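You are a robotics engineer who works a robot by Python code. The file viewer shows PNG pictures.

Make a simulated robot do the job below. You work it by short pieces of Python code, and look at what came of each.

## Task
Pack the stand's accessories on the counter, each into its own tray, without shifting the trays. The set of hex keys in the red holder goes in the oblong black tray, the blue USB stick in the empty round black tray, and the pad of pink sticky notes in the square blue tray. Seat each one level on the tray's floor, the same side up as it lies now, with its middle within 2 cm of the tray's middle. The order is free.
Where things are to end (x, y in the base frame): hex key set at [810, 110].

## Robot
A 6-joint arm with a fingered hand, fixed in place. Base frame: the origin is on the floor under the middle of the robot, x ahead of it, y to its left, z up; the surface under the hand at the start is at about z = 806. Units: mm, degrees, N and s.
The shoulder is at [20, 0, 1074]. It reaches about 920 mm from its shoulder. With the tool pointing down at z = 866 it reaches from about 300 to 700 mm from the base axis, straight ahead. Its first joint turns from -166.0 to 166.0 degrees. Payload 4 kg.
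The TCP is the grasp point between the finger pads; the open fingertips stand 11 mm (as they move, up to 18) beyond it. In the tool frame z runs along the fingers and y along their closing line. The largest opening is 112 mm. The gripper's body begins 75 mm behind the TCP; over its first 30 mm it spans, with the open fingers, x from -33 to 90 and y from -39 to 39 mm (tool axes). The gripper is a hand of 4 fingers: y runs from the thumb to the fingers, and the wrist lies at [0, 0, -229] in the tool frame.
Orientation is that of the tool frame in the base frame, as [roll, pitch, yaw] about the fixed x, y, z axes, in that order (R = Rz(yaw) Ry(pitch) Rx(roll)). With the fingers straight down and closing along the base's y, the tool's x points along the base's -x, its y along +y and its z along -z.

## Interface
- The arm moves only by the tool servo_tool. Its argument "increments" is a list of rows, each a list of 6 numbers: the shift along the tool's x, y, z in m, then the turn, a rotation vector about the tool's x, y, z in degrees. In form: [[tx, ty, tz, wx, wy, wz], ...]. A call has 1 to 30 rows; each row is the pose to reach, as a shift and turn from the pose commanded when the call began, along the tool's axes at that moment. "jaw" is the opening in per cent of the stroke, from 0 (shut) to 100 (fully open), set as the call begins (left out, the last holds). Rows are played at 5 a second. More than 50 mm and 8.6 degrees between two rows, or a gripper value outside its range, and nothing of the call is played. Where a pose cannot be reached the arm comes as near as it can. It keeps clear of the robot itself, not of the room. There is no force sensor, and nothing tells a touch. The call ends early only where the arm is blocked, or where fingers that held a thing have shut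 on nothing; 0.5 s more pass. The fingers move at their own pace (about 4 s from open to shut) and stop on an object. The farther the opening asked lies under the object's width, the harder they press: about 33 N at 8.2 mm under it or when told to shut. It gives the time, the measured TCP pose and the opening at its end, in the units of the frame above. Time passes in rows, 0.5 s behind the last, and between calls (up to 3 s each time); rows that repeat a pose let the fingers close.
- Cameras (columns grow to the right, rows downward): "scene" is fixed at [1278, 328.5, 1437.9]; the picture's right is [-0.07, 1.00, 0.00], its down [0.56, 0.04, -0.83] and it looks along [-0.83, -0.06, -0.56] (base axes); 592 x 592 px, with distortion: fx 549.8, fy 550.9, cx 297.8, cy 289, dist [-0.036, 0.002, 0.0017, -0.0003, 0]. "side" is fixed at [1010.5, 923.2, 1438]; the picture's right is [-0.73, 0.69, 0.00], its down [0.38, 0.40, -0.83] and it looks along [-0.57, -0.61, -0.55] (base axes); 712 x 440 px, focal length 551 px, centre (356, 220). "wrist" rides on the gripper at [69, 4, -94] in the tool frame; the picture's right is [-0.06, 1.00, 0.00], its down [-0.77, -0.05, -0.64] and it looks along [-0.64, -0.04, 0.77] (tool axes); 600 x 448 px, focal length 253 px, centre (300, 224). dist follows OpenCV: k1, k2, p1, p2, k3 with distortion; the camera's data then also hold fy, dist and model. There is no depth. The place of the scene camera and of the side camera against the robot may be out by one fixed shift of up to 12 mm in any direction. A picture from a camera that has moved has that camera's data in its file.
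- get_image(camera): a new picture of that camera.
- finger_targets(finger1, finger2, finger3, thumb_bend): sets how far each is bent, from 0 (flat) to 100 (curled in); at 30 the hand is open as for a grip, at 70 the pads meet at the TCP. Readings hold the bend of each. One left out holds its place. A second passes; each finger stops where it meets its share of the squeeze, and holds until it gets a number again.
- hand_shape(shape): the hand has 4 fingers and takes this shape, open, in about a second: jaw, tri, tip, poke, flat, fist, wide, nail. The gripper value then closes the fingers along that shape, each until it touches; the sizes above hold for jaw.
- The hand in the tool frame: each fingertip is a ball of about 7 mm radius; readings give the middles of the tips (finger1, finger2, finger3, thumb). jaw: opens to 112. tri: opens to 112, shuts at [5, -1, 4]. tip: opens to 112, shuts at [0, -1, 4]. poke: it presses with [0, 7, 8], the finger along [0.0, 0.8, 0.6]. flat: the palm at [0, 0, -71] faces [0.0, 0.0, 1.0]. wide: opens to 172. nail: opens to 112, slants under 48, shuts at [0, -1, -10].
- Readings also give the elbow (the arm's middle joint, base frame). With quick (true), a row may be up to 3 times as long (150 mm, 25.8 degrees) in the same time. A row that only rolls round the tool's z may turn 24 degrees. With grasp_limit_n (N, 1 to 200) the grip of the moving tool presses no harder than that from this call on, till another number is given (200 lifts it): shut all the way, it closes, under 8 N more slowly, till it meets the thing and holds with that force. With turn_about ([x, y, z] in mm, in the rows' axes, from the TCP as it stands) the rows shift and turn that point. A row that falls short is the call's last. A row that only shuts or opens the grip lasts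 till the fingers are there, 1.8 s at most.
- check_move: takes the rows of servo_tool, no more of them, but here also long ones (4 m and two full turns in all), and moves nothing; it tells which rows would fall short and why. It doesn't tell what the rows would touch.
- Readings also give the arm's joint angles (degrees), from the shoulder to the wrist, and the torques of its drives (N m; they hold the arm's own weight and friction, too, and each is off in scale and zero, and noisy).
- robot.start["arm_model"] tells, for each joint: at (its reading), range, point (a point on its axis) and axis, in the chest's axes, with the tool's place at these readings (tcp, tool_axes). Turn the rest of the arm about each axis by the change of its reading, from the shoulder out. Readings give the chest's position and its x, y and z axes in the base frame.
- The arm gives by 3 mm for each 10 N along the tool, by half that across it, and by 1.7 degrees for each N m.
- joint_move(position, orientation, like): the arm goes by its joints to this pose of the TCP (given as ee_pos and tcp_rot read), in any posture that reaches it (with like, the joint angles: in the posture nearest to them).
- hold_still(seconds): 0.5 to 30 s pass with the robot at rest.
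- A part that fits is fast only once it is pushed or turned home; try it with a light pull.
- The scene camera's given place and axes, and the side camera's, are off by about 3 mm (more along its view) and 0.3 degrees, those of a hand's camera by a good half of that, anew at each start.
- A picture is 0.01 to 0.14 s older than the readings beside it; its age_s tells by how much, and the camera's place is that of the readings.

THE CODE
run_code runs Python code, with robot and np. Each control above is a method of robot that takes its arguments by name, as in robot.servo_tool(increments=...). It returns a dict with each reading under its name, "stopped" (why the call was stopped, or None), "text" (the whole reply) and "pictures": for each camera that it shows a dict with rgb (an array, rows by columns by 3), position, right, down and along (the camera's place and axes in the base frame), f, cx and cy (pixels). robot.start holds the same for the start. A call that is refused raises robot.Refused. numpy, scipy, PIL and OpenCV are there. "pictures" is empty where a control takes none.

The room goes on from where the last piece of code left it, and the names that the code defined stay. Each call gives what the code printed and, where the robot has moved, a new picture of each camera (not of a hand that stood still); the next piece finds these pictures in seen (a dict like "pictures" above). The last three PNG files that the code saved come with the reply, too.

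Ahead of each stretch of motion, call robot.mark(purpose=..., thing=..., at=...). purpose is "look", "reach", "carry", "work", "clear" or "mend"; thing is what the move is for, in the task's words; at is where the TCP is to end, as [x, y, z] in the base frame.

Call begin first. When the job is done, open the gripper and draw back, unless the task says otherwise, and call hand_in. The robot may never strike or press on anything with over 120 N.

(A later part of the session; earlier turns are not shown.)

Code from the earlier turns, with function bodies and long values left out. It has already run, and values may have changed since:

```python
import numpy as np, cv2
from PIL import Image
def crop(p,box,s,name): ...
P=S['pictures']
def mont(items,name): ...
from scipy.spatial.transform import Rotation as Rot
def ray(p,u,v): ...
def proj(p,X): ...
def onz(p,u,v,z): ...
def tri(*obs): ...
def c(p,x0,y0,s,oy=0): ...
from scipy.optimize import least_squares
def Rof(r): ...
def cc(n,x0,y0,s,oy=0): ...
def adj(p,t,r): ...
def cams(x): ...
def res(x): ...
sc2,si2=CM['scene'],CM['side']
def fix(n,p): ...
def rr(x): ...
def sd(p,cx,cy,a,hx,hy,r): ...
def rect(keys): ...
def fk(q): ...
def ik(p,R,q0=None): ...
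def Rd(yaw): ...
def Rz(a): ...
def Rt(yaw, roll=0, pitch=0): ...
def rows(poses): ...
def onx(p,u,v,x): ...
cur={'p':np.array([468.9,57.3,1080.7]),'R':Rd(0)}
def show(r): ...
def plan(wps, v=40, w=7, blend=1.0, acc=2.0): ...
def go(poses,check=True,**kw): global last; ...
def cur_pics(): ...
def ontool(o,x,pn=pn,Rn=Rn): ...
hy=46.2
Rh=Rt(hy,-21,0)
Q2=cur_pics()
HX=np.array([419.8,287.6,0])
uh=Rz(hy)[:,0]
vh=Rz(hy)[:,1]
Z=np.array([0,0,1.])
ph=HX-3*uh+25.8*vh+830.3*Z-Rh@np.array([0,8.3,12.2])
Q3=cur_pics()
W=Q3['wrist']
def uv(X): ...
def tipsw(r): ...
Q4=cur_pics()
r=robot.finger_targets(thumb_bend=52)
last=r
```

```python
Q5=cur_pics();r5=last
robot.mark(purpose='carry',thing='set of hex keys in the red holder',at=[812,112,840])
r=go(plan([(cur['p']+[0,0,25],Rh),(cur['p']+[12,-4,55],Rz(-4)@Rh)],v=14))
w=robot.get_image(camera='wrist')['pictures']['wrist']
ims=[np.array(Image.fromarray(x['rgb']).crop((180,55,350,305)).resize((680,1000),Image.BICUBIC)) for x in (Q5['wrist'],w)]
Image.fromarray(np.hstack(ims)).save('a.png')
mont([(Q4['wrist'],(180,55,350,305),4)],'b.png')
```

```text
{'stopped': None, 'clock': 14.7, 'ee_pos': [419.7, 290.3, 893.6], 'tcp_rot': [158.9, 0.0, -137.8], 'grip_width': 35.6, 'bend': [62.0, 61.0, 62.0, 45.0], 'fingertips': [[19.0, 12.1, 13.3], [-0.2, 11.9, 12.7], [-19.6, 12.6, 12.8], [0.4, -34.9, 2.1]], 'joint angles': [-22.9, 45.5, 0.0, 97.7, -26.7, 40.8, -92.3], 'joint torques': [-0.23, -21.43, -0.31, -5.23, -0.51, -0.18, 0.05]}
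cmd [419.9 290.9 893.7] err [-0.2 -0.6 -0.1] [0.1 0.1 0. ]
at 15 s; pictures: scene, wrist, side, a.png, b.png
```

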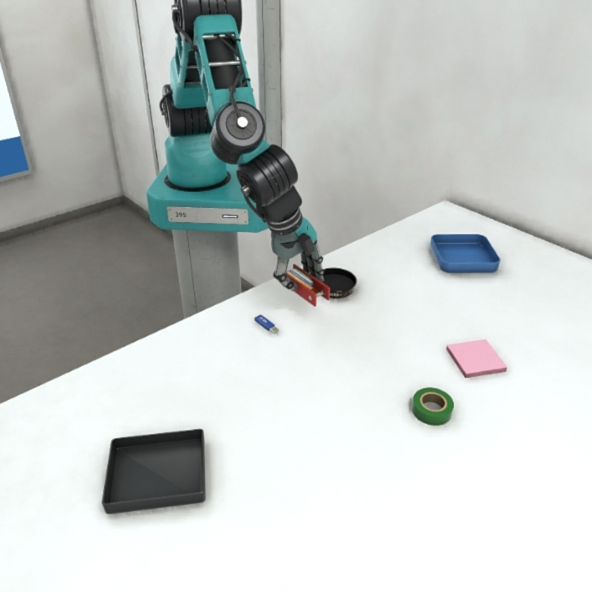

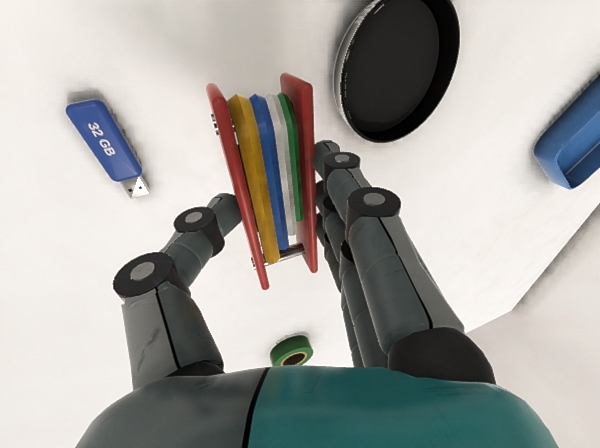

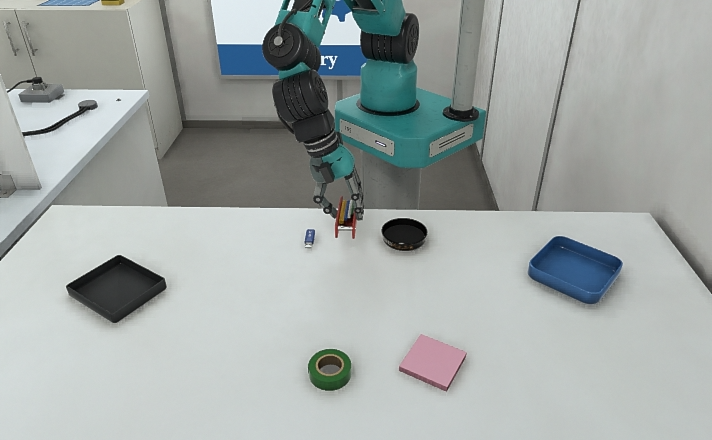

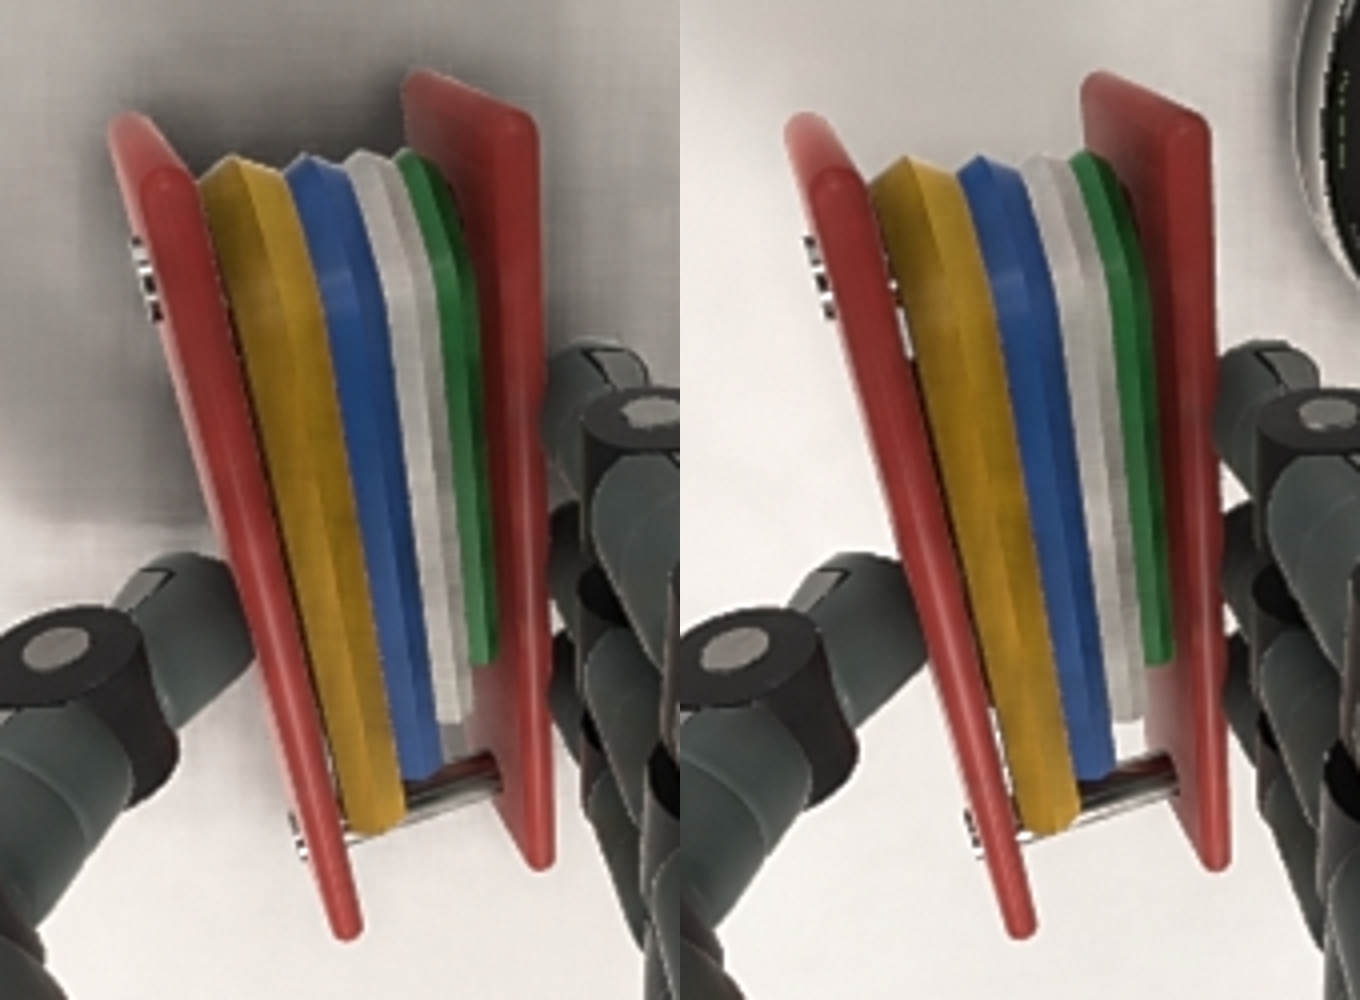

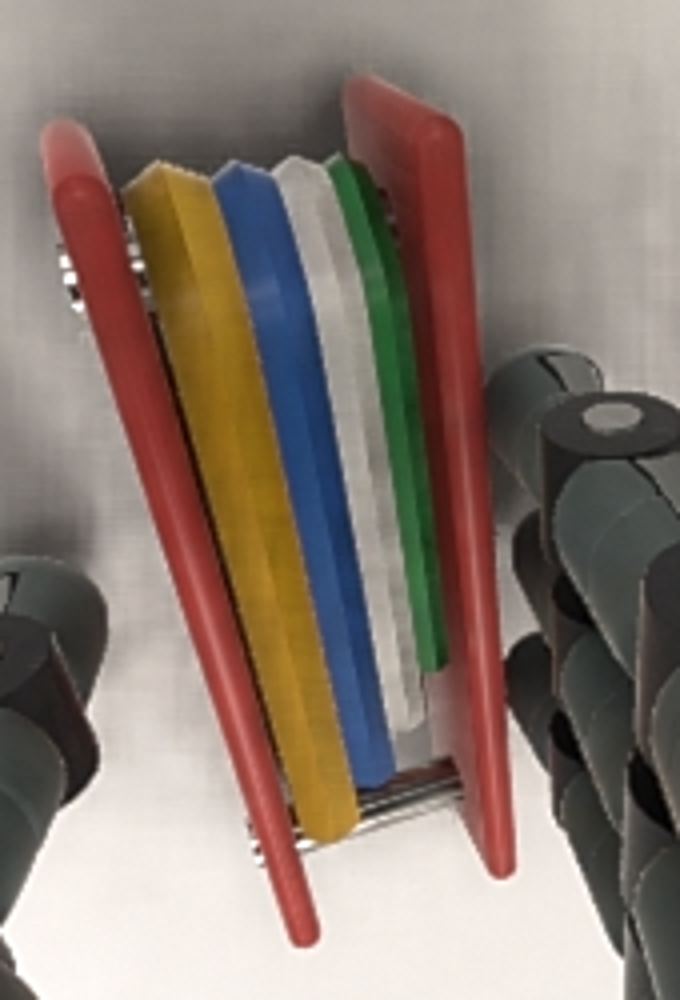

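```python
Q6=cur_pics();r6=last
Mh=np.array([[-52.5,-15.5,26.5],[-52.5,15.5,26.5],[52.5,15.5,27],[52.5,-15.5,27],[-52.5,-15.5,1],[-52.5,15.5,1]])
def pnp(W,px,M,x0):
    def f(x): return (proj(W,x[:3]+M@Rot.from_euler('xyz',x[3:],degrees=True).as_matrix().T)-px).ravel()
    s=least_squares(f,x0);return s.x,np.abs(s.fun).max()
px4=np.array([(74,185),(445,125),(501,879),(305,947),(63,119),(362,74)])/4+[180,55]
px6=(np.array([(836,177),(1190,120),(1216,872),(1021,939),(805,112),(1100,70)])-[680,0])/4+[180,55]
x4=pnp(Q4['wrist'],px4,Mh,[420,288,806,0,0,46]);x6=pnp(Q6['wrist'],px6,Mh,[420,288,860,0,0,42]);print(x4,x6)
x=x6[0].copy();x[3:5]-=x4[0][3:5];x[2]-=x4[0][2]-806
Rn=Rof(r6['tcp_rot']);pn=np.array(r6['ee_pos'])
oR=Rn.T@Rof(x[3:]);op=Rn.T@(x[:3]-pn);print('in hand',op,x)
box=np.array([[a*53,b*18,z] for z in(0,28) for a in(-1,1) for b in(-1,1)])
def place(roll,yaw,cen,floor,pitch=0):
    R=Rt(yaw,-roll,pitch);B=(op+box@oR.T)@R.T
    near=(B[0]+B[2])/2;mid=near+18*Rz(yaw)[:,1]
    return np.array([cen[0]-mid[0],cen[1]-mid[1],floor-B[:,2].min()]),R
for off in (0,4):
  for roll in (28,29,30,31,32):
    p,R=place(roll,-79,np.array([808.8,111])+off*Rz(13)[:2,0],808.5);q,e=ik(p,R);th=p+R@[0,-35,2.3]
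    print(off,roll,p,q,round(e,1),'thumb',Rz(13).T@(th-[808.8,111,808.5]))
```

```text
(array([420. , 287.1, 807.9,   0.7,   1.2,  46.4]), np.float64(0.7442556869316377)) (array([427.5, 286.6, 863.2,   0.4,   1.3,  42. ]), np.float64(0.43623745893677324))
in hand [ -3.3 -19.1  27.2] [427.5 286.6 861.3  -0.3   0.   42. ]
0 28 [812.1 114.9 843.6] [-7.5 85.4  0.  15.8 -2.6 50.7 -1.1] 0.0 thumb [-25.7   4.1  16.7]
0 29 [811.5 114.8 844. ] [-7.5 81.4  0.  25.4 -2.3 44.2 -1.4] 0.0 thumb [-26.    4.1  16.5]
0 30 [810.9 114.7 844.4] [-7.5 79.3  0.  30.5 -2.3 40.2 -1.5] 0.0 thumb [-26.3   4.1  16.4]
0 31 [810.3 114.6 844.7] [-7.5 77.8  0.  34.3 -2.3 36.9 -1.6] 0.0 thumb [-26.6   4.2  16.2]
0 32 [809.6 114.5 845.1] [-7.5 76.5  0.  37.6 -2.2 33.9 -1.7] 0.0 thumb [-26.9   4.2  16.1]
4 28 [816.  115.8 843.6] [-7.6 86.9  0.  12.6 -2.6 52.2 -1. ] 3.1 thumb [-21.7   4.1  16.7]
4 29 [815.4 115.7 844. ] [-7.6 85.4  0.  16.2 -2.6 49.4 -1.1] 0.0 thumb [-22.    4.1  16.5]
4 30 [814.8 115.6 844.4] [-7.6 81.5  0.  25.5 -2.4 43.  -1.4] 0.0 thumb [-22.3   4.1  16.4]
4 31 [814.2 115.5 844.7] [-7.5 79.5  0.  30.5 -2.3 39.1 -1.5] 0.0 thumb [-22.6   4.2  16.2]
4 32 [813.5 115.4 845.1] [-7.5 78.   0.  34.3 -2.3 35.8 -1.6] 0.0 thumb [-22.9   4.2  16.1]
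at 15 s; pictures: none, as the robot has not moved
```

```python
pb,Rb=place(29.3,-77.5,np.array([808.8,111]),808.5);print(pb)
robot.mark(purpose='carry',thing='set of hex keys in the red holder',at=[round(float(a),1) for a in pb])
pl=plan([(np.array([610,205,915]),Rt(-18,-25,0)),(pb+[-3,0,36],Rb)],v=30,w=6.5);print(len(pl))
q=r6['joint angles']
for p,R in pl[::3]: q,e=ik(p,R,q);print(q,round(e,1))
r=go(pl)
```

```text
[811.2 114.8 844.1]
22
[-22.8  45.5   0.   97.7 -26.6  40.8 -92.2] 0.0
[-18.1  46.4   0.   94.8 -28.2  39.1 -82.7] 0.0
[-12.5  48.1   0.   89.5 -29.3  36.5 -67.5] 0.0
[ -8.8  50.3   0.   82.9 -28.2  34.3 -51.6] 0.0
[ -6.8  54.1   0.   75.2 -23.7  31.5 -36.5] 0.0
[ -6.3  60.    0.   64.3 -16.4  30.9 -21.5] 0.0
[-6.8 69.5  0.  44.9 -7.4 37.1 -6.8] 0.0
[-7.2 75.9  0.  31.1 -3.6 43.7 -2.1] 0.0
{'stopped': None, 'clock': 19.5, 'ee_pos': [808.2, 113.5, 880.1], 'tcp_rot': [150.9, -0.2, 102.7], 'grip_width': 36.0, 'bend': [62.0, 61.0, 62.0, 45.0], 'fingertips': [[19.0, 12.1, 13.3], [-0.2, 11.9, 12.7], [-19.6, 12.6, 12.8], [0.4, -34.9, 2.1]], 'joint angles': [-7.0, 75.7, 0.0, 31.5, -3.9, 43.6, -2.1], 'joint torques': [-0.65, -29.08, -0.41, -7.66, 0.15, -0.81, 0.0]}
cmd [808.2 114.8 880.1] err [ 0.  -1.3 -0. ] [0.2 0.2 0.2]
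at 20 s; pictures: scene, wrist, side
```

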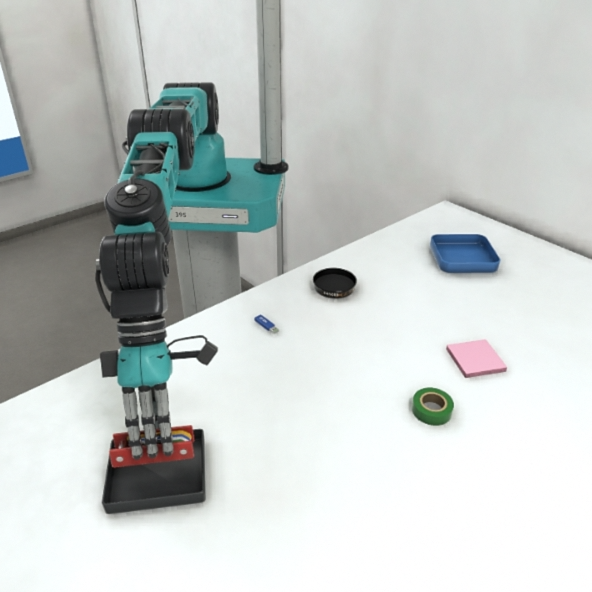

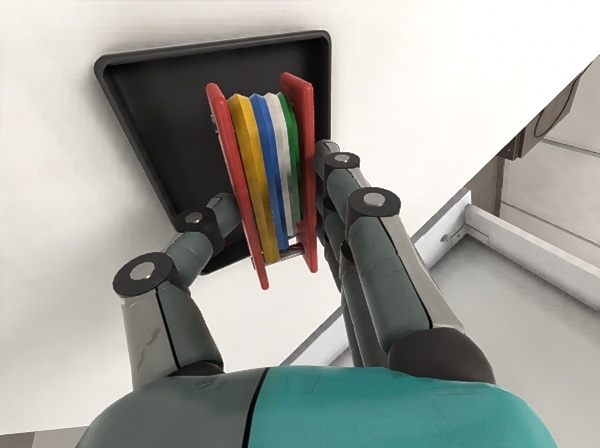

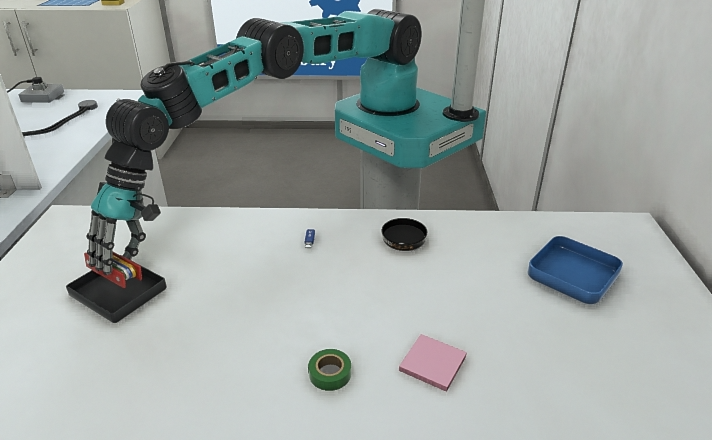

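```python
Q7=cur_pics();r7=last
def gam(p,g=.55):
    q=dict(p);q['rgb']=(255*(p['rgb']/255.)**g).astype(np.uint8);return q
mont([(gam(Q7['wrist']),(85,20,345,290),4)],'a.png')
mont([(gam(Q7['scene'],.7),(90,410,220,520),7)],'b.png')
mont([(gam(Q7['side'],.7),(55,225,185,330),7)],'c.png')
```

```text
at 20 s; pictures: a.png, b.png, c.png
```

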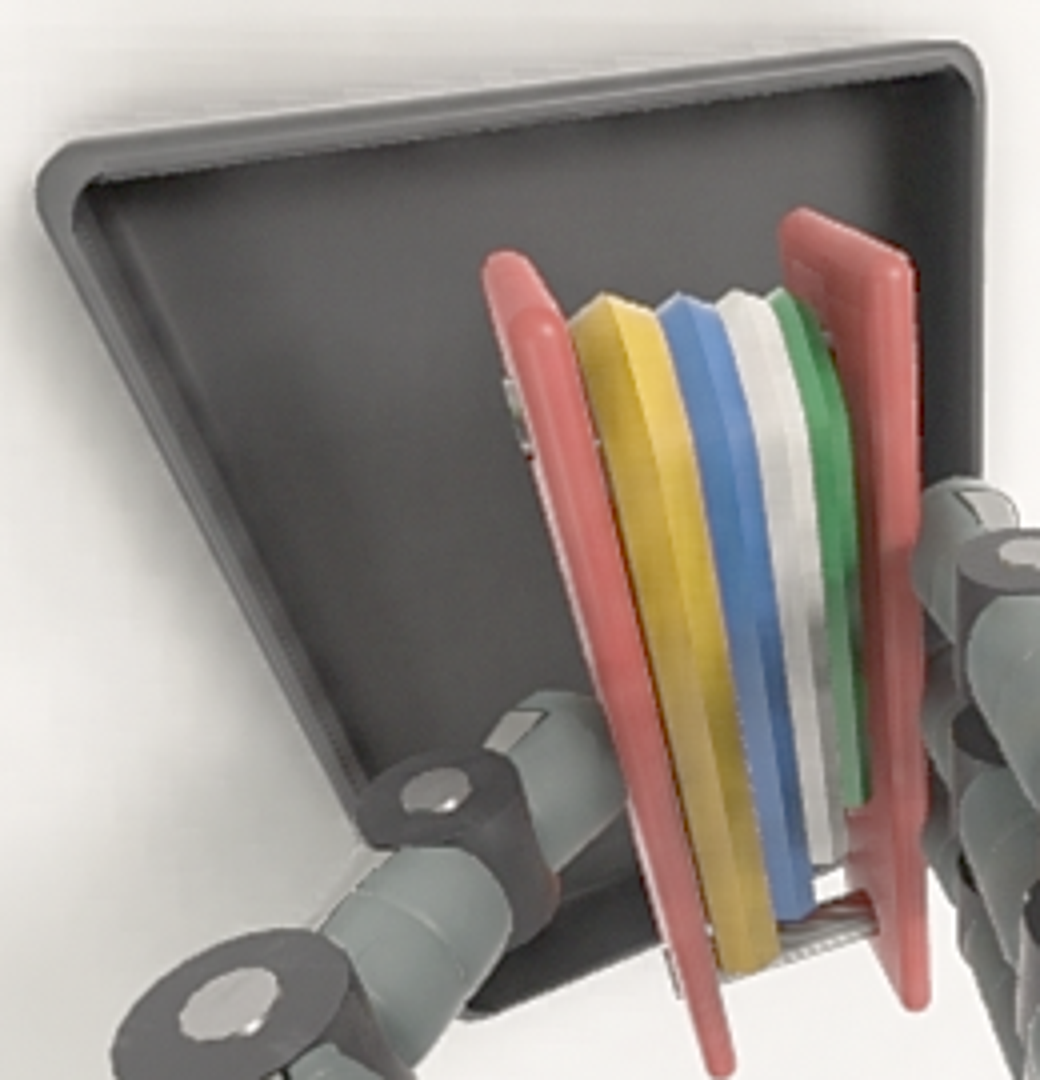

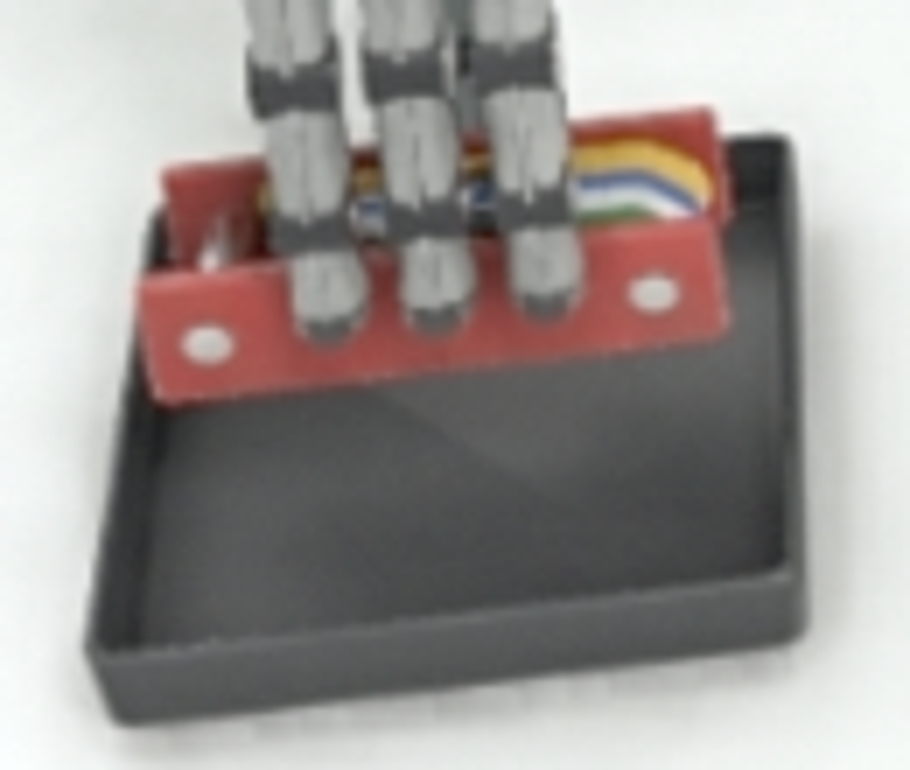

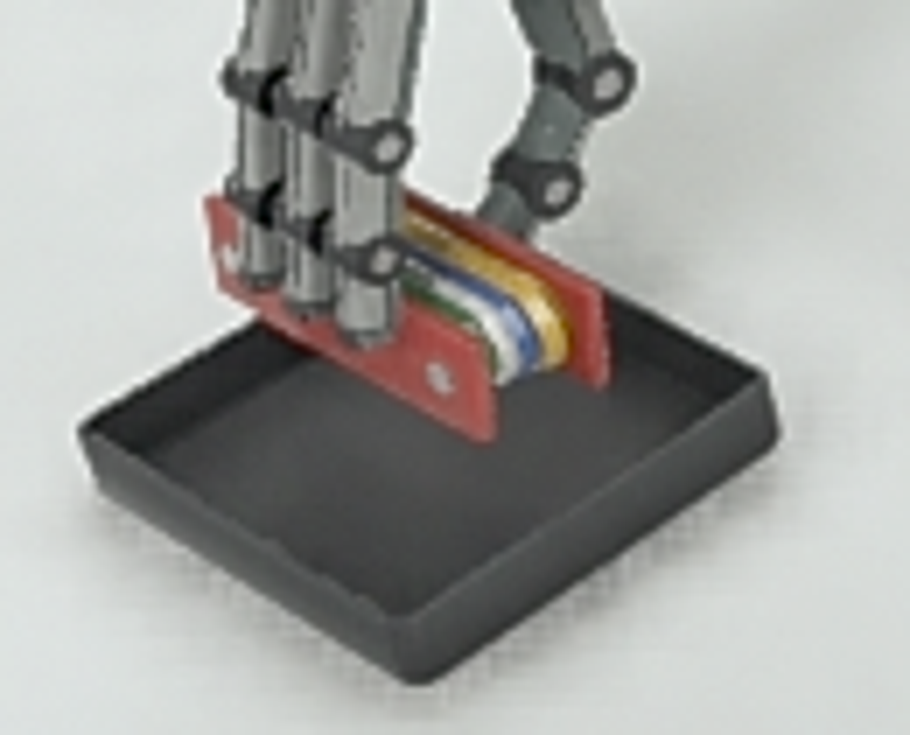

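```python
C=c(Q7['wrist'],85,20,4);A=c(Q7['scene'],90,410,7);B=c(Q7['side'],55,225,7)
def tb(X): return Rz(13).T@(np.array(X)-[808.3,111.3,0])
for n,q in [('end inner',(200,168)),('end inner',(850,82)),('near inner',(110,290)),('near inner',(340,745)),('near outer',(90,310)),('far inner',(972,200)),('far outer',(985,200)),('end2 outer',(600,975)),('end2 outer',(830,868))]: print(n,tb(onz(*C(*q),827.5)))
for z in (808,810,812): print('floor end2',tb(onz(*C(600,887),z)))
for obs in [[A(712,108),B(603,288),C(536,315)],[A(718,222),B(488,338),C(895,258)],[A(727,333),B(490,444),C(803,206)],[A(728,222),B(605,390),C(505,250)],[A(137,275),B(205,197),C(916,1010)],[A(160,408),B(222,292)]]:
    X,e=tri(*obs);print(tb(X),e,tb(tri(*obs[:2])[0]))
Rn=Rof(r7['tcp_rot']);pn=np.array(r7['ee_pos'])
print(np.array([tb(pn+Rn@(op+oR@b)) for b in box]))
print('floor corner',tri(c(sc2,90,420,7)(190,203),c(si2,55,245,7,700)(458,828)))
print('thumb',tb(pn+Rn@ontool(C(436,790),9,pn,Rn)),tb(pn+Rn@ontool(C(230,1003),10,pn,Rn)))
```

```text
end inner [-39.6  61.5 827.5]
end inner [ 35.5  61.3 827.5]
near inner [-52.1  52.4 827.5]
near inner [-51.7  -5.4 827.5]
near outer [-54.7  51.  827.5]
far inner [ 53.9  45.9 827.5]
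far outer [ 56.1  45.6 827.5]
end2 outer [-29.2 -67.7 827.5]
end2 outer [ 19.6 -65.8 827.5]
floor end2 [-22.1 -64.5 808. ]
floor end2 [-22.4 -62.8 810. ]
floor end2 [-22.6 -61.1 812. ]
[-20.9  53.  871.3] [0.2, 1.8, 1.6] [-22.9  52.5 869.4]
[ 10.8  53.7 876.9] [1.5, 2.0, 2.0] [  9.6  54.1 875.5]
[ 15.9  53.3 849.7] [0.1, 0.8, 0.8] [ 15.2  53.3 848.8]
[-15.7  53.  843.9] [0.2, 0.6, 0.7] [-16.4  53.  843.3]
[ 10.2 -51.3 876.6] [0.8, 1.6, 1.1] [ 10.6 -50.7 876.5]
[ 15.  -51.8 847.2] [0.7, 0.7] [ 15.  -51.8 847.2]
[[-20.5  52.2 844.8]
 [ 15.2  51.9 849.7]
 [-21.4 -53.8 844.4]
 [ 14.3 -54.1 849.2]
 [-24.2  52.1 872.6]
 [ 11.4  51.8 877.4]
 [-25.1 -53.9 872.1]
 [ 10.5 -54.2 877. ]]
floor corner (array([773.7,  41.7, 809.5]), [0.4, 0.4])
thumb [-41.6  11.4 871.9] [-61.7  12.4 892.8]
at 20 s; pictures: none, as the robot has not moved
```

```python
pb2=np.array([811.2,114.8,844.3])
r=go(plan([(pb2+[0,0,9],Rb),(pb2,Rb,4)],v=10))
w=robot.get_image(camera='wrist')['pictures']['wrist'];s_=robot.get_image(camera='side')['pictures']['side']
mont([(gam(w),(60,20,400,330),3)],'a.png');mont([(gam(s_,.7),(55,225,185,330),7)],'c.png')
```

```text
{'stopped': None, 'clock': 21.2, 'ee_pos': [812.6, 114.5, 844.8], 'tcp_rot': [150.7, 0.0, 102.7], 'grip_width': 35.5, 'bend': [62.0, 61.0, 62.0, 45.0], 'fingertips': [[19.0, 12.1, 13.3], [-0.2, 11.9, 12.7], [-19.6, 12.6, 12.8], [0.4, -34.9, 2.1]], 'joint angles': [-7.1, 80.9, 0.0, 26.4, -3.9, 43.4, -2.2], 'joint torques': [0.32, -26.46, -0.41, -7.29, -0.06, -0.37, 0.0]}
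cmd [811.2 114.8 844.3] err [ 1.4 -0.3  0.5] [-0.  -0.   0.2]
at 21 s; pictures: scene, wrist, side, a.png, c.png
```

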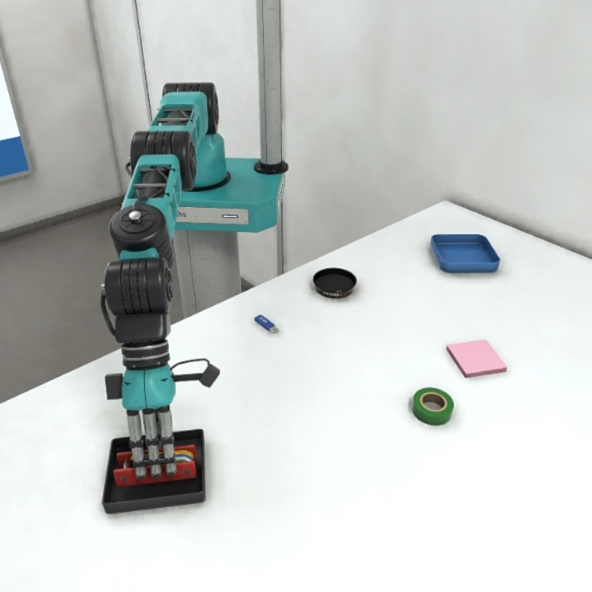

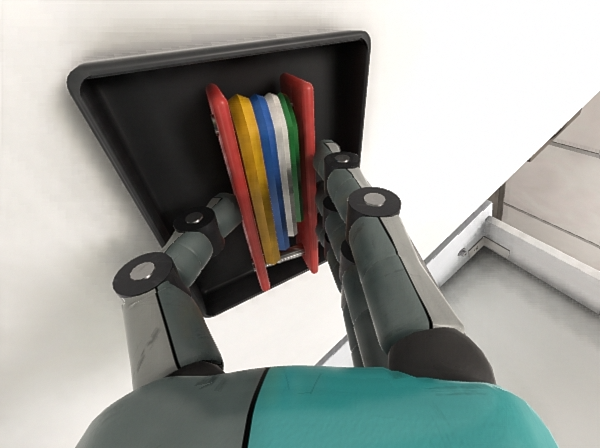

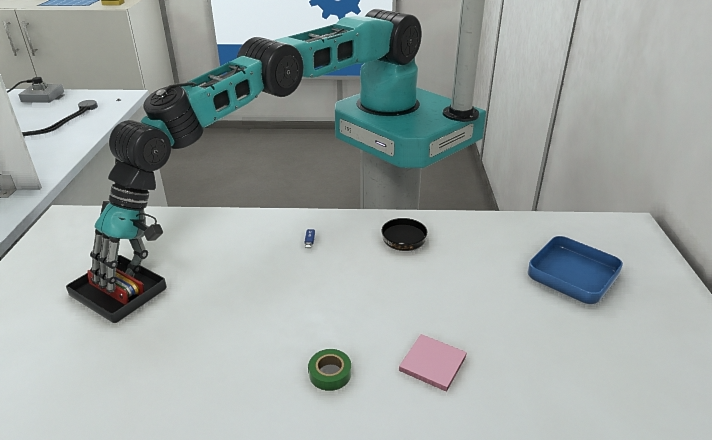

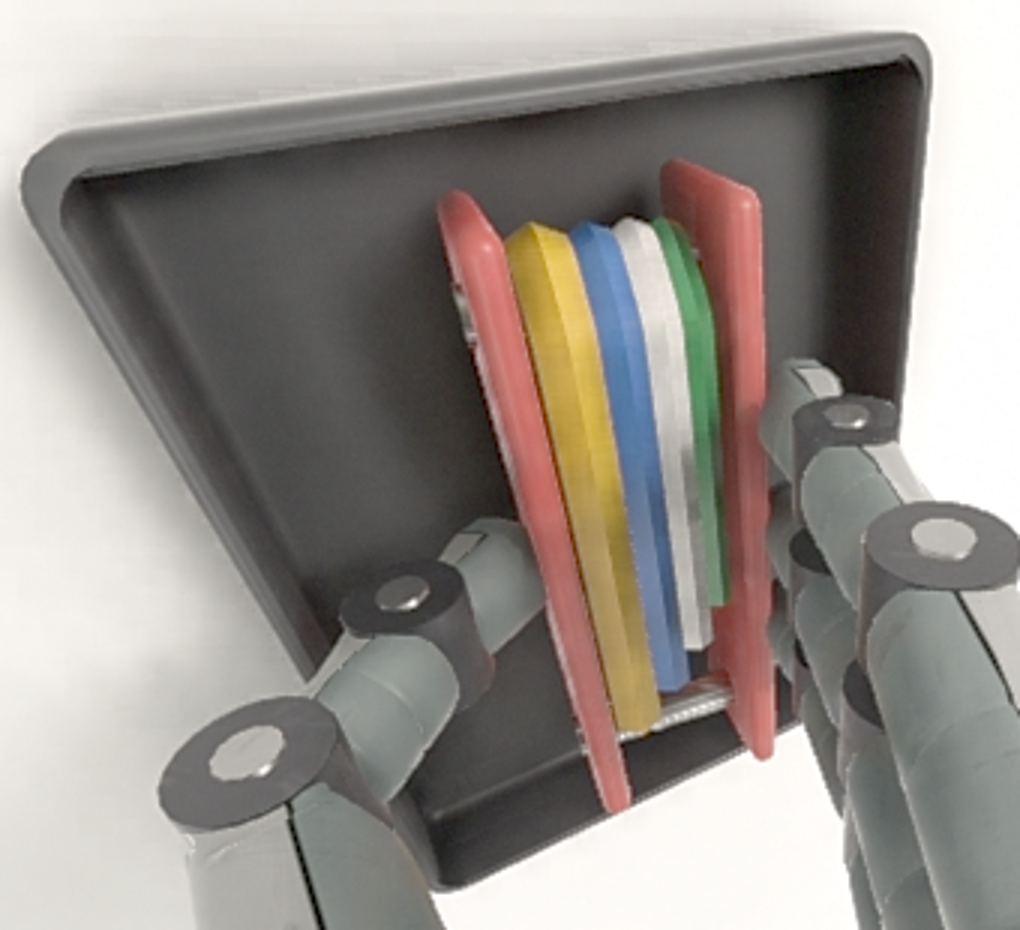

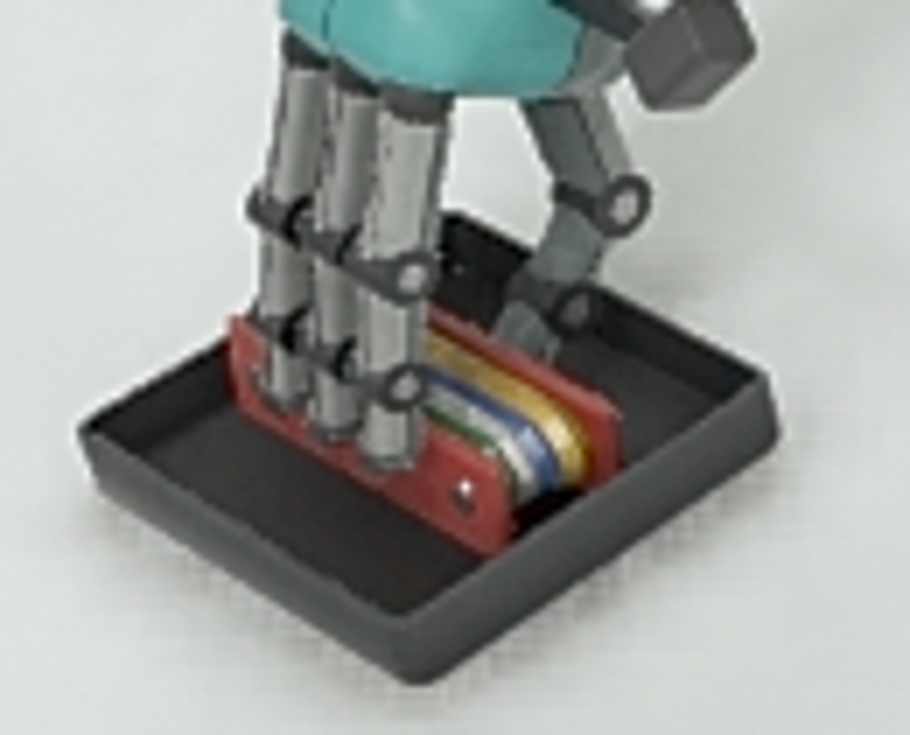

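```python
robot.mark(purpose='clear',thing='set of hex keys in the red holder',at=[800,113,890])
r=robot.finger_targets(finger1=55,finger2=55,finger3=55,thumb_bend=50);last=r;show(r)
```

```text
{'stopped': None, 'clock': 22.5, 'ee_pos': [811.2, 114.9, 843.7], 'tcp_rot': [150.7, 0.0, 102.7], 'grip_width': 47.3, 'bend': [55.0, 54.0, 55.0, 51.0], 'fingertips': [[19.5, 26.4, 9.6], [0.1, 26.3, 9.0], [-18.9, 26.6, 9.3], [0.1, -33.1, 1.4]], 'joint angles': [-7.0, 80.9, 0.0, 26.5, -3.9, 43.4, -2.2], 'joint torques': [-0.03, -27.16, -0.33, -7.46, 0.07, -0.67, 0.01]}
cmd [811.2 114.8 844.3] err [ 0.   0.1 -0.6] [-0.  -0.   0.2]
at 22 s; pictures: scene, wrist, side
```

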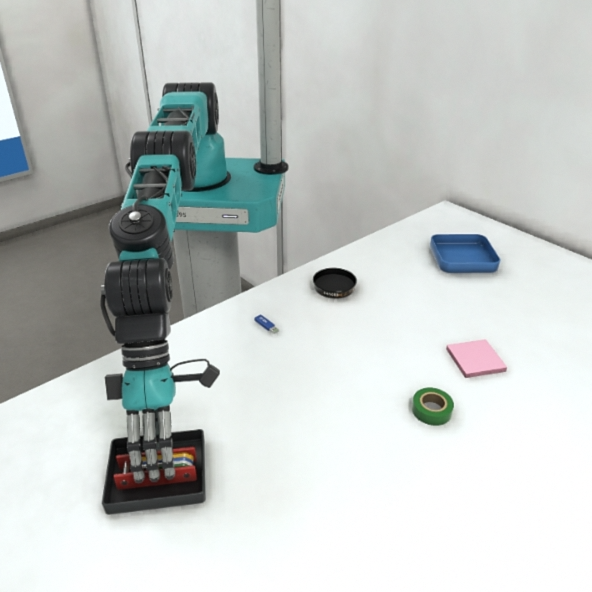

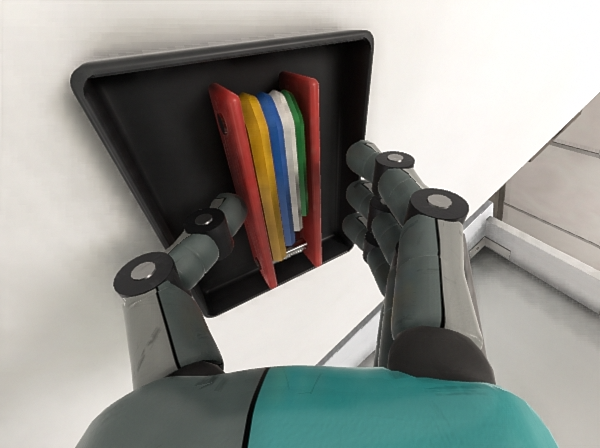

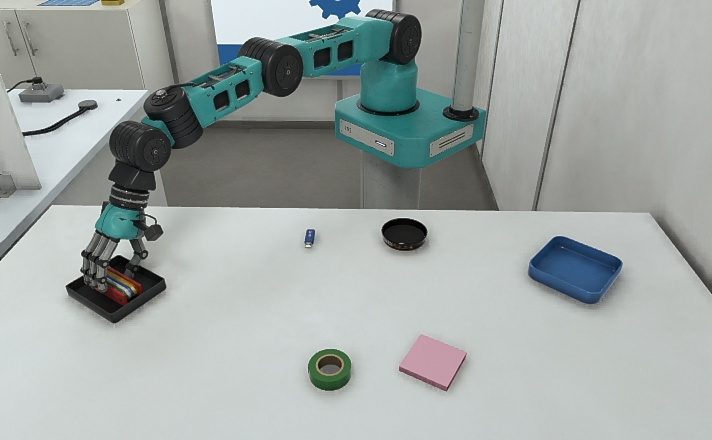

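```python
robot.mark(purpose='clear',thing='set of hex keys in the red holder',at=[775,118,925])
r=go(plan([(cur['p']+[-7,-1.5,34],Rb,11),(np.array([775,118,925]),Rt(-70,-26,0))],v=22))
def hullpts(p,box):
    im=p['rgb'].astype(float);x0,y0,x1,y1=box
    s=im[y0:y1,x0:x1,2]-im[y0:y1,x0:x1,0];s=cv2.resize(s,None,fx=4,fy=4,interpolation=cv2.INTER_CUBIC)
    cs,_=cv2.findContours((s>28).astype(np.uint8),cv2.RETR_EXTERNAL,cv2.CHAIN_APPROX_NONE)
    return (max(cs,key=cv2.contourArea)[:,0]+.5)/4+[x0,y0]
an=np.linspace(0,2*np.pi,48,endpoint=False);DIR=np.c_[np.cos(an),np.sin(an)]
sph=np.array([[np.cos(a)*np.cos(b),np.sin(a)*np.cos(b),np.sin(b)] for a in np.linspace(0,2*np.pi,16,endpoint=False) for b in np.linspace(-np.pi/2,np.pi/2,9)])
def rbox(cx,cy,z0,yaw,L,Wd,Hh,rad):
    Cn=np.array([[a*(L/2-rad),b*(Wd/2-rad),Hh/2+d*(Hh/2-rad)] for a in(-1,1) for b in(-1,1) for d in(-1,1)])
    return (Cn[:,None]+rad*sph[None]).reshape(-1,3)@Rz(yaw).T+[cx,cy,z0]
views=[(Q2['wrist'],(60,90,180,225)),(Q3['wrist'],(5,100,130,230)),(Q6['wrist'],(55,85,160,200)),(P['wrist'],(405,40,455,95)),(Q7['scene'],(248,310,285,338)),(Q7['side'],(300,224,320,252))]
sup=[(hullpts(p,b)@DIR.T).max(0) for p,b in views]
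f=lambda x:np.concatenate([(proj(p,rbox(*x))@DIR.T).max(0)-s for (p,b),s in zip(views,sup)])
s=least_squares(f,[464,216,806,44.5,46,18.5,8,2.5]);print(s.x,np.abs(s.fun).reshape(len(views),-1).max(1));UB=s.x
```

```text
{'stopped': None, 'clock': 24.6, 'ee_pos': [775.7, 117.4, 925.7], 'tcp_rot': [153.8, -0.1, 110.1], 'grip_width': 48.0, 'bend': [55.0, 55.0, 55.0, 51.0], 'fingertips': [[18.4, 28.3, 4.8], [0.0, 27.6, 3.7], [-19.3, 27.1, 4.9], [-0.1, -31.8, 1.9]], 'joint angles': [-6.2, 66.2, 0.0, 43.5, -8.6, 44.5, -6.4], 'joint torques': [0.08, -26.22, -0.36, -7.6, -0.03, -0.43, 0.1]}
cmd [775. 118. 925.] err [ 0.7 -0.6  0.7] [ 0.2 -0.2  0.1]
[463.3 215.6 808.1  45.2  44.7  17.4   8.5   3.7] [1.1 1.4 0.8 2.  1.6 2. ]
at 25 s; pictures: scene, wrist, side
```

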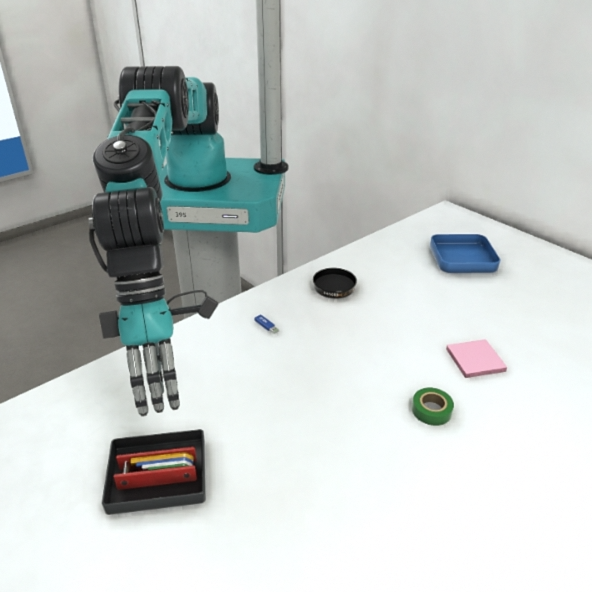

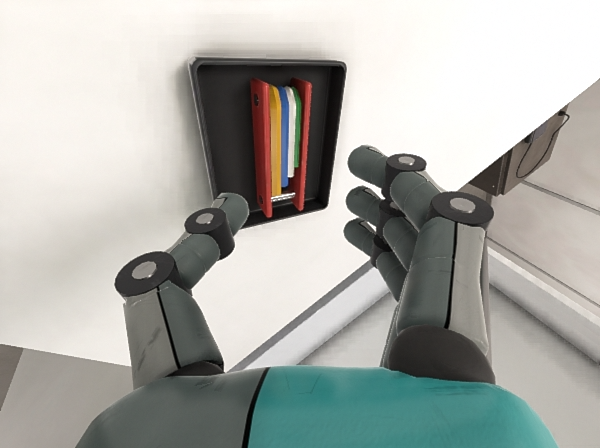

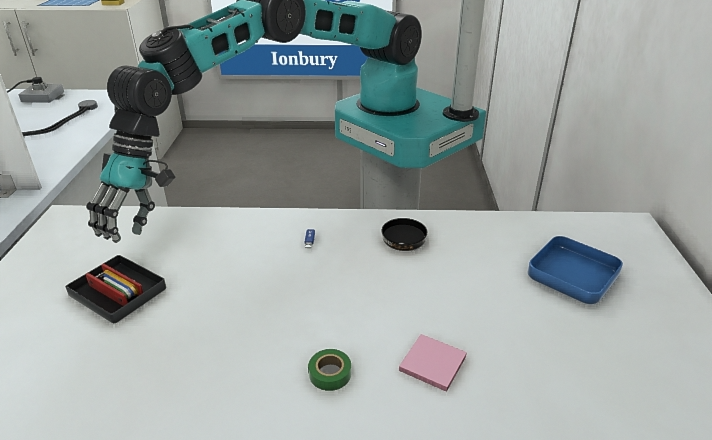

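```python
Q8=cur_pics()
UG=np.array([466.8,219.1,0]);Ru=Rd(45.2)
robot.mark(purpose='reach',thing='blue USB stick',at=[466.8,219.1,808])
r=robot.hand_shape(shape='nail');show(r)
pl=plan([(np.array([520,205,890]),Rt(30,-3,0)),(UG+[0,0,845],Ru,18)],v=32,w=7.3);print(len(pl))
r=go(pl,jaw=26)
```

```text
{'stopped': None, 'clock': 25.5, 'ee_pos': [775.7, 117.5, 925.8], 'tcp_rot': [153.8, -0.1, 110.0], 'grip_width': 112.1, 'bend': [8.0, 30.0, 8.0, 30.0], 'fingertips': [[18.9, 80.6, -6.5], [-0.2, 61.6, 5.1], [-19.2, 81.1, -5.7], [0.0, -62.6, 3.9]], 'joint angles': [-6.2, 66.2, 0.0, 43.5, -8.6, 44.5, -6.4], 'joint torques': [0.04, -26.3, -0.26, -7.04, 0.03, -0.52, 0.02]}
cmd [775. 118. 925.] err [ 0.7 -0.5  0.8] [ 0.2 -0.2 -0. ]
21
{'stopped': None, 'clock': 30.0, 'ee_pos': [466.0, 219.0, 844.4], 'tcp_rot': [179.9, -0.1, -134.9], 'grip_width': 30.2, 'bend': [2.0, 64.0, 2.0, 46.0], 'fingertips': [[19.1, 86.5, -10.1], [-0.4, 22.1, -9.1], [-19.9, 85.5, -9.5], [0.0, -23.3, -10.7]], 'joint angles': [-26.1, 47.1, 0.0, 101.7, 0.0, 31.3, -109.0], 'joint torques': [0.6, -20.9, -0.36, -4.75, 0.02, -0.14, 0.0]}
cmd [466.8 219.1 845. ] err [-0.8 -0.1 -0.6] [-0.   0.1 -0.1]
at 30 s; pictures: scene, wrist, side
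```

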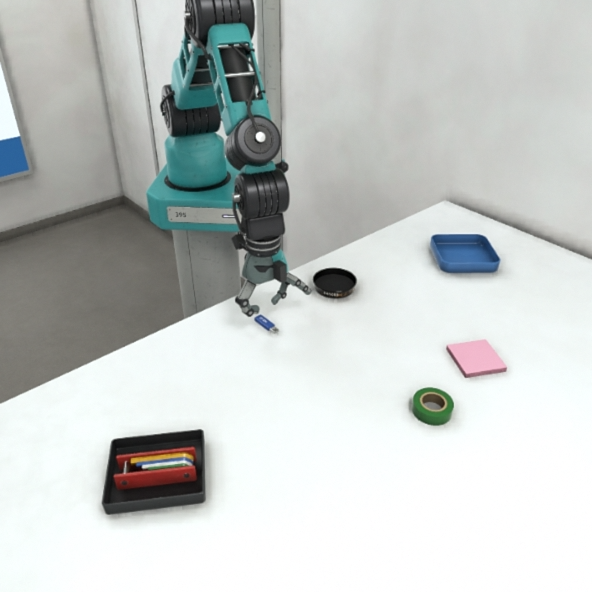

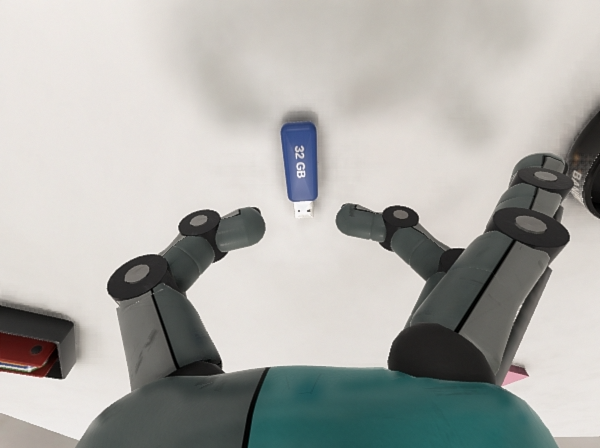

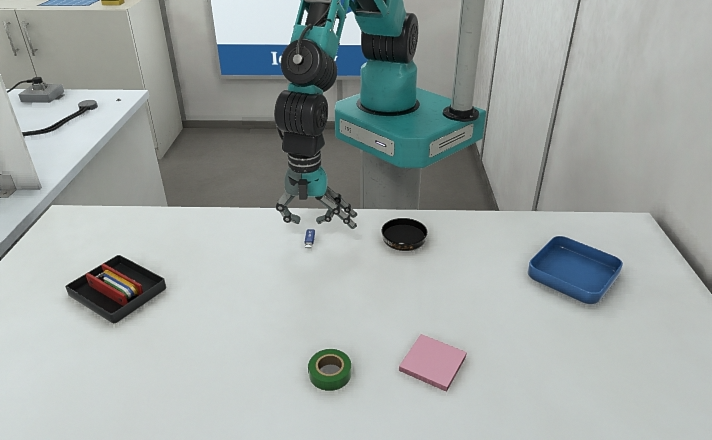

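```python
Q9=cur_pics();r9=last;W=Q9['wrist']
mont([(gam(W,.7),(150,105,460,285),4)],'a.png');mont([(gam(Q9['side'],.8),(268,180,368,256),11)],'b.png')
Rn=Rof(r9['tcp_rot']);pn=np.array(r9['ee_pos'])
for n,o,x in [('tPIP',(W,137,274),10),('tDIP',(W,199,220),9),('fDIP',(W,400.5,214),8)]: print(n,ontool(o,x,pn,Rn))
views.append((W,(265,110,335,215)));sup.append((hullpts(*views[-1])@DIR.T).max(0))
s=least_squares(f,UB);print(s.x,np.abs(s.fun).reshape(len(views),-1).max(1));UB=s.x
s=least_squares(lambda x:(proj(W,rbox(x[0],x[1],UB[2],x[2],*UB[4:]))@DIR.T).max(0)-sup[-1],[463,215,45]);print(s.x)
print(onz(W,303.5,218.5,814))
```

```text
tPIP [ 10.  -51.2 -44.3]
tDIP [  9.  -40.5 -17.5]
fDIP [  8.   36.7 -18.7]
[463.5 215.6 807.6  45.2  44.8  17.4   8.6   3.7] [1.4 1.2 0.7 2.3 1.5 1.9 0.9]
[463.5 215.2  45.2]
[488.9 240.  814. ]
at 30 s; pictures: a.png, b.png
```

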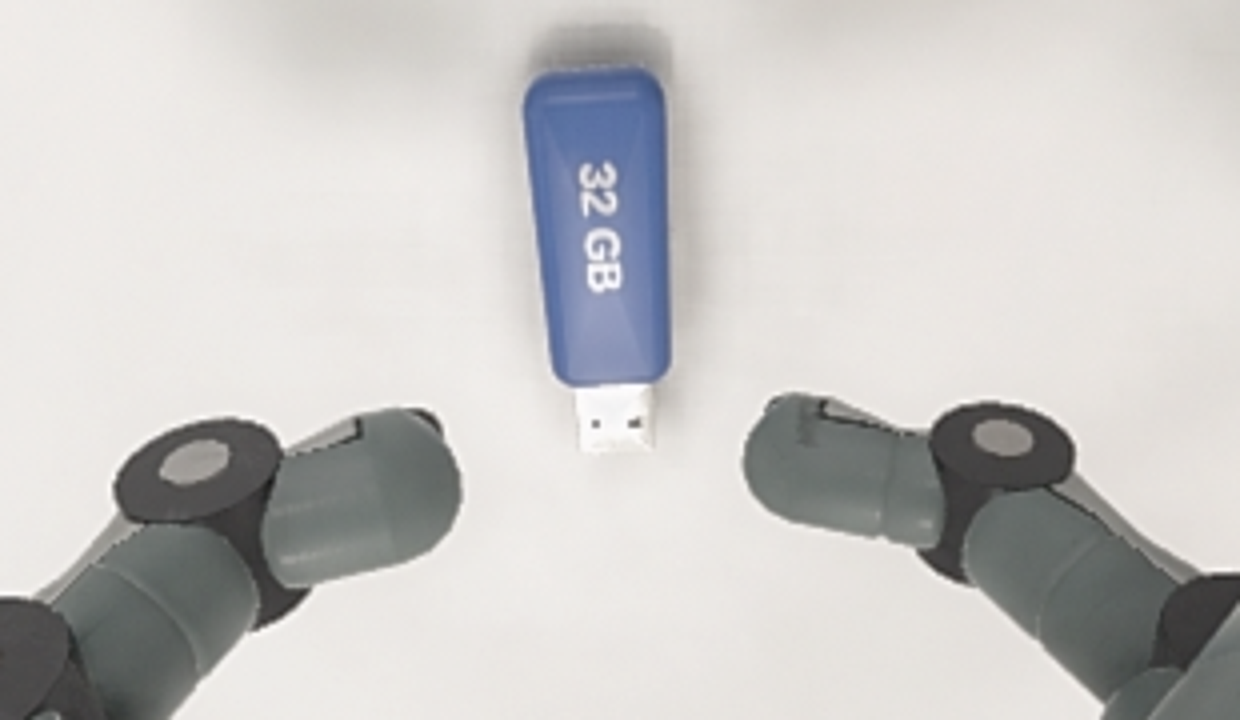

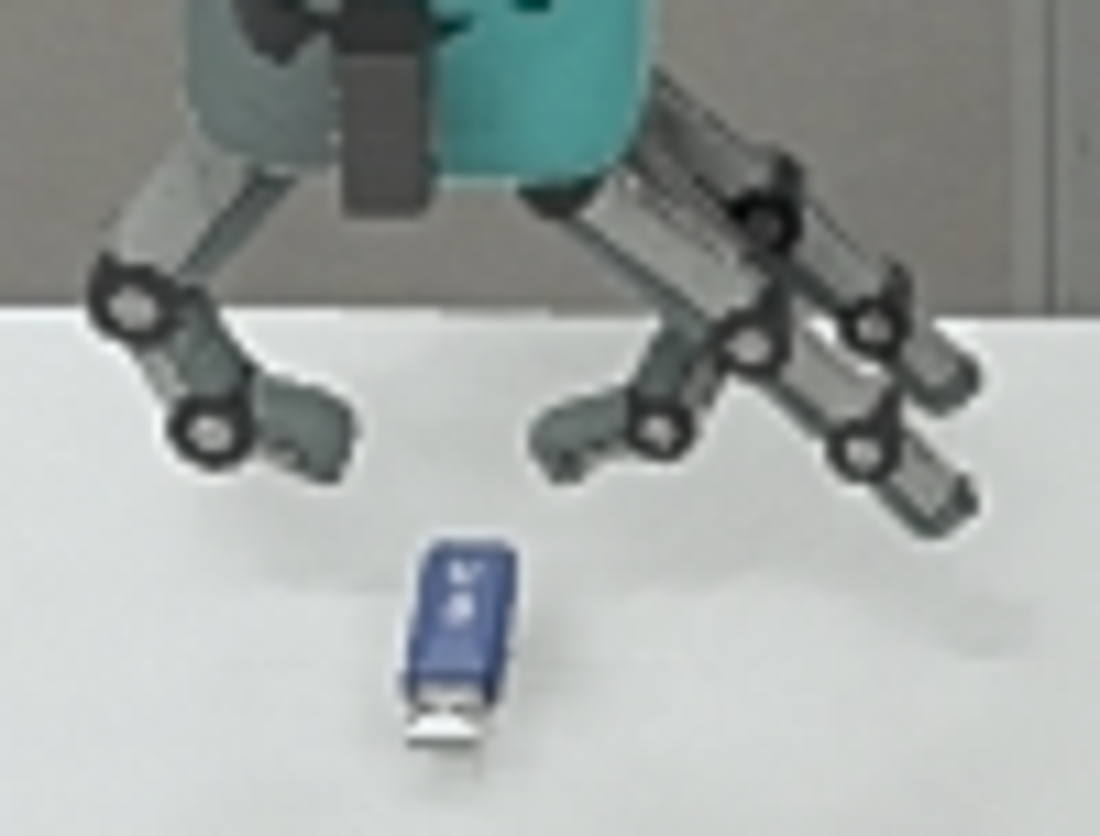

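```python
UG=np.array([467.2,218.8,0])
r=go(plan([(UG+[0,0,813],Ru),(UG+[0,0,805.5],Ru,4)],v=12))
```

```text
{'stopped': None, 'clock': 31.7, 'ee_pos': [468.5, 219.1, 806.4], 'tcp_rot': [179.9, -0.1, -135.0], 'grip_width': 30.2, 'bend': [2.0, 64.0, 2.0, 46.0], 'fingertips': [[19.1, 86.5, -10.1], [-0.4, 22.1, -9.1], [-19.9, 85.5, -9.5], [0.0, -23.3, -10.7]], 'joint angles': [-26.0, 51.7, 0.0, 101.1, 0.0, 27.3, -109.0], 'joint torques': [-0.3, -21.05, -0.34, -4.67, 0.11, -0.15, 0.06]}
cmd [467.2 218.8 805.5] err [1.3 0.3 0.9] [-0.   0.1 -0.2]
at 32 s; pictures: scene, wrist, side
```

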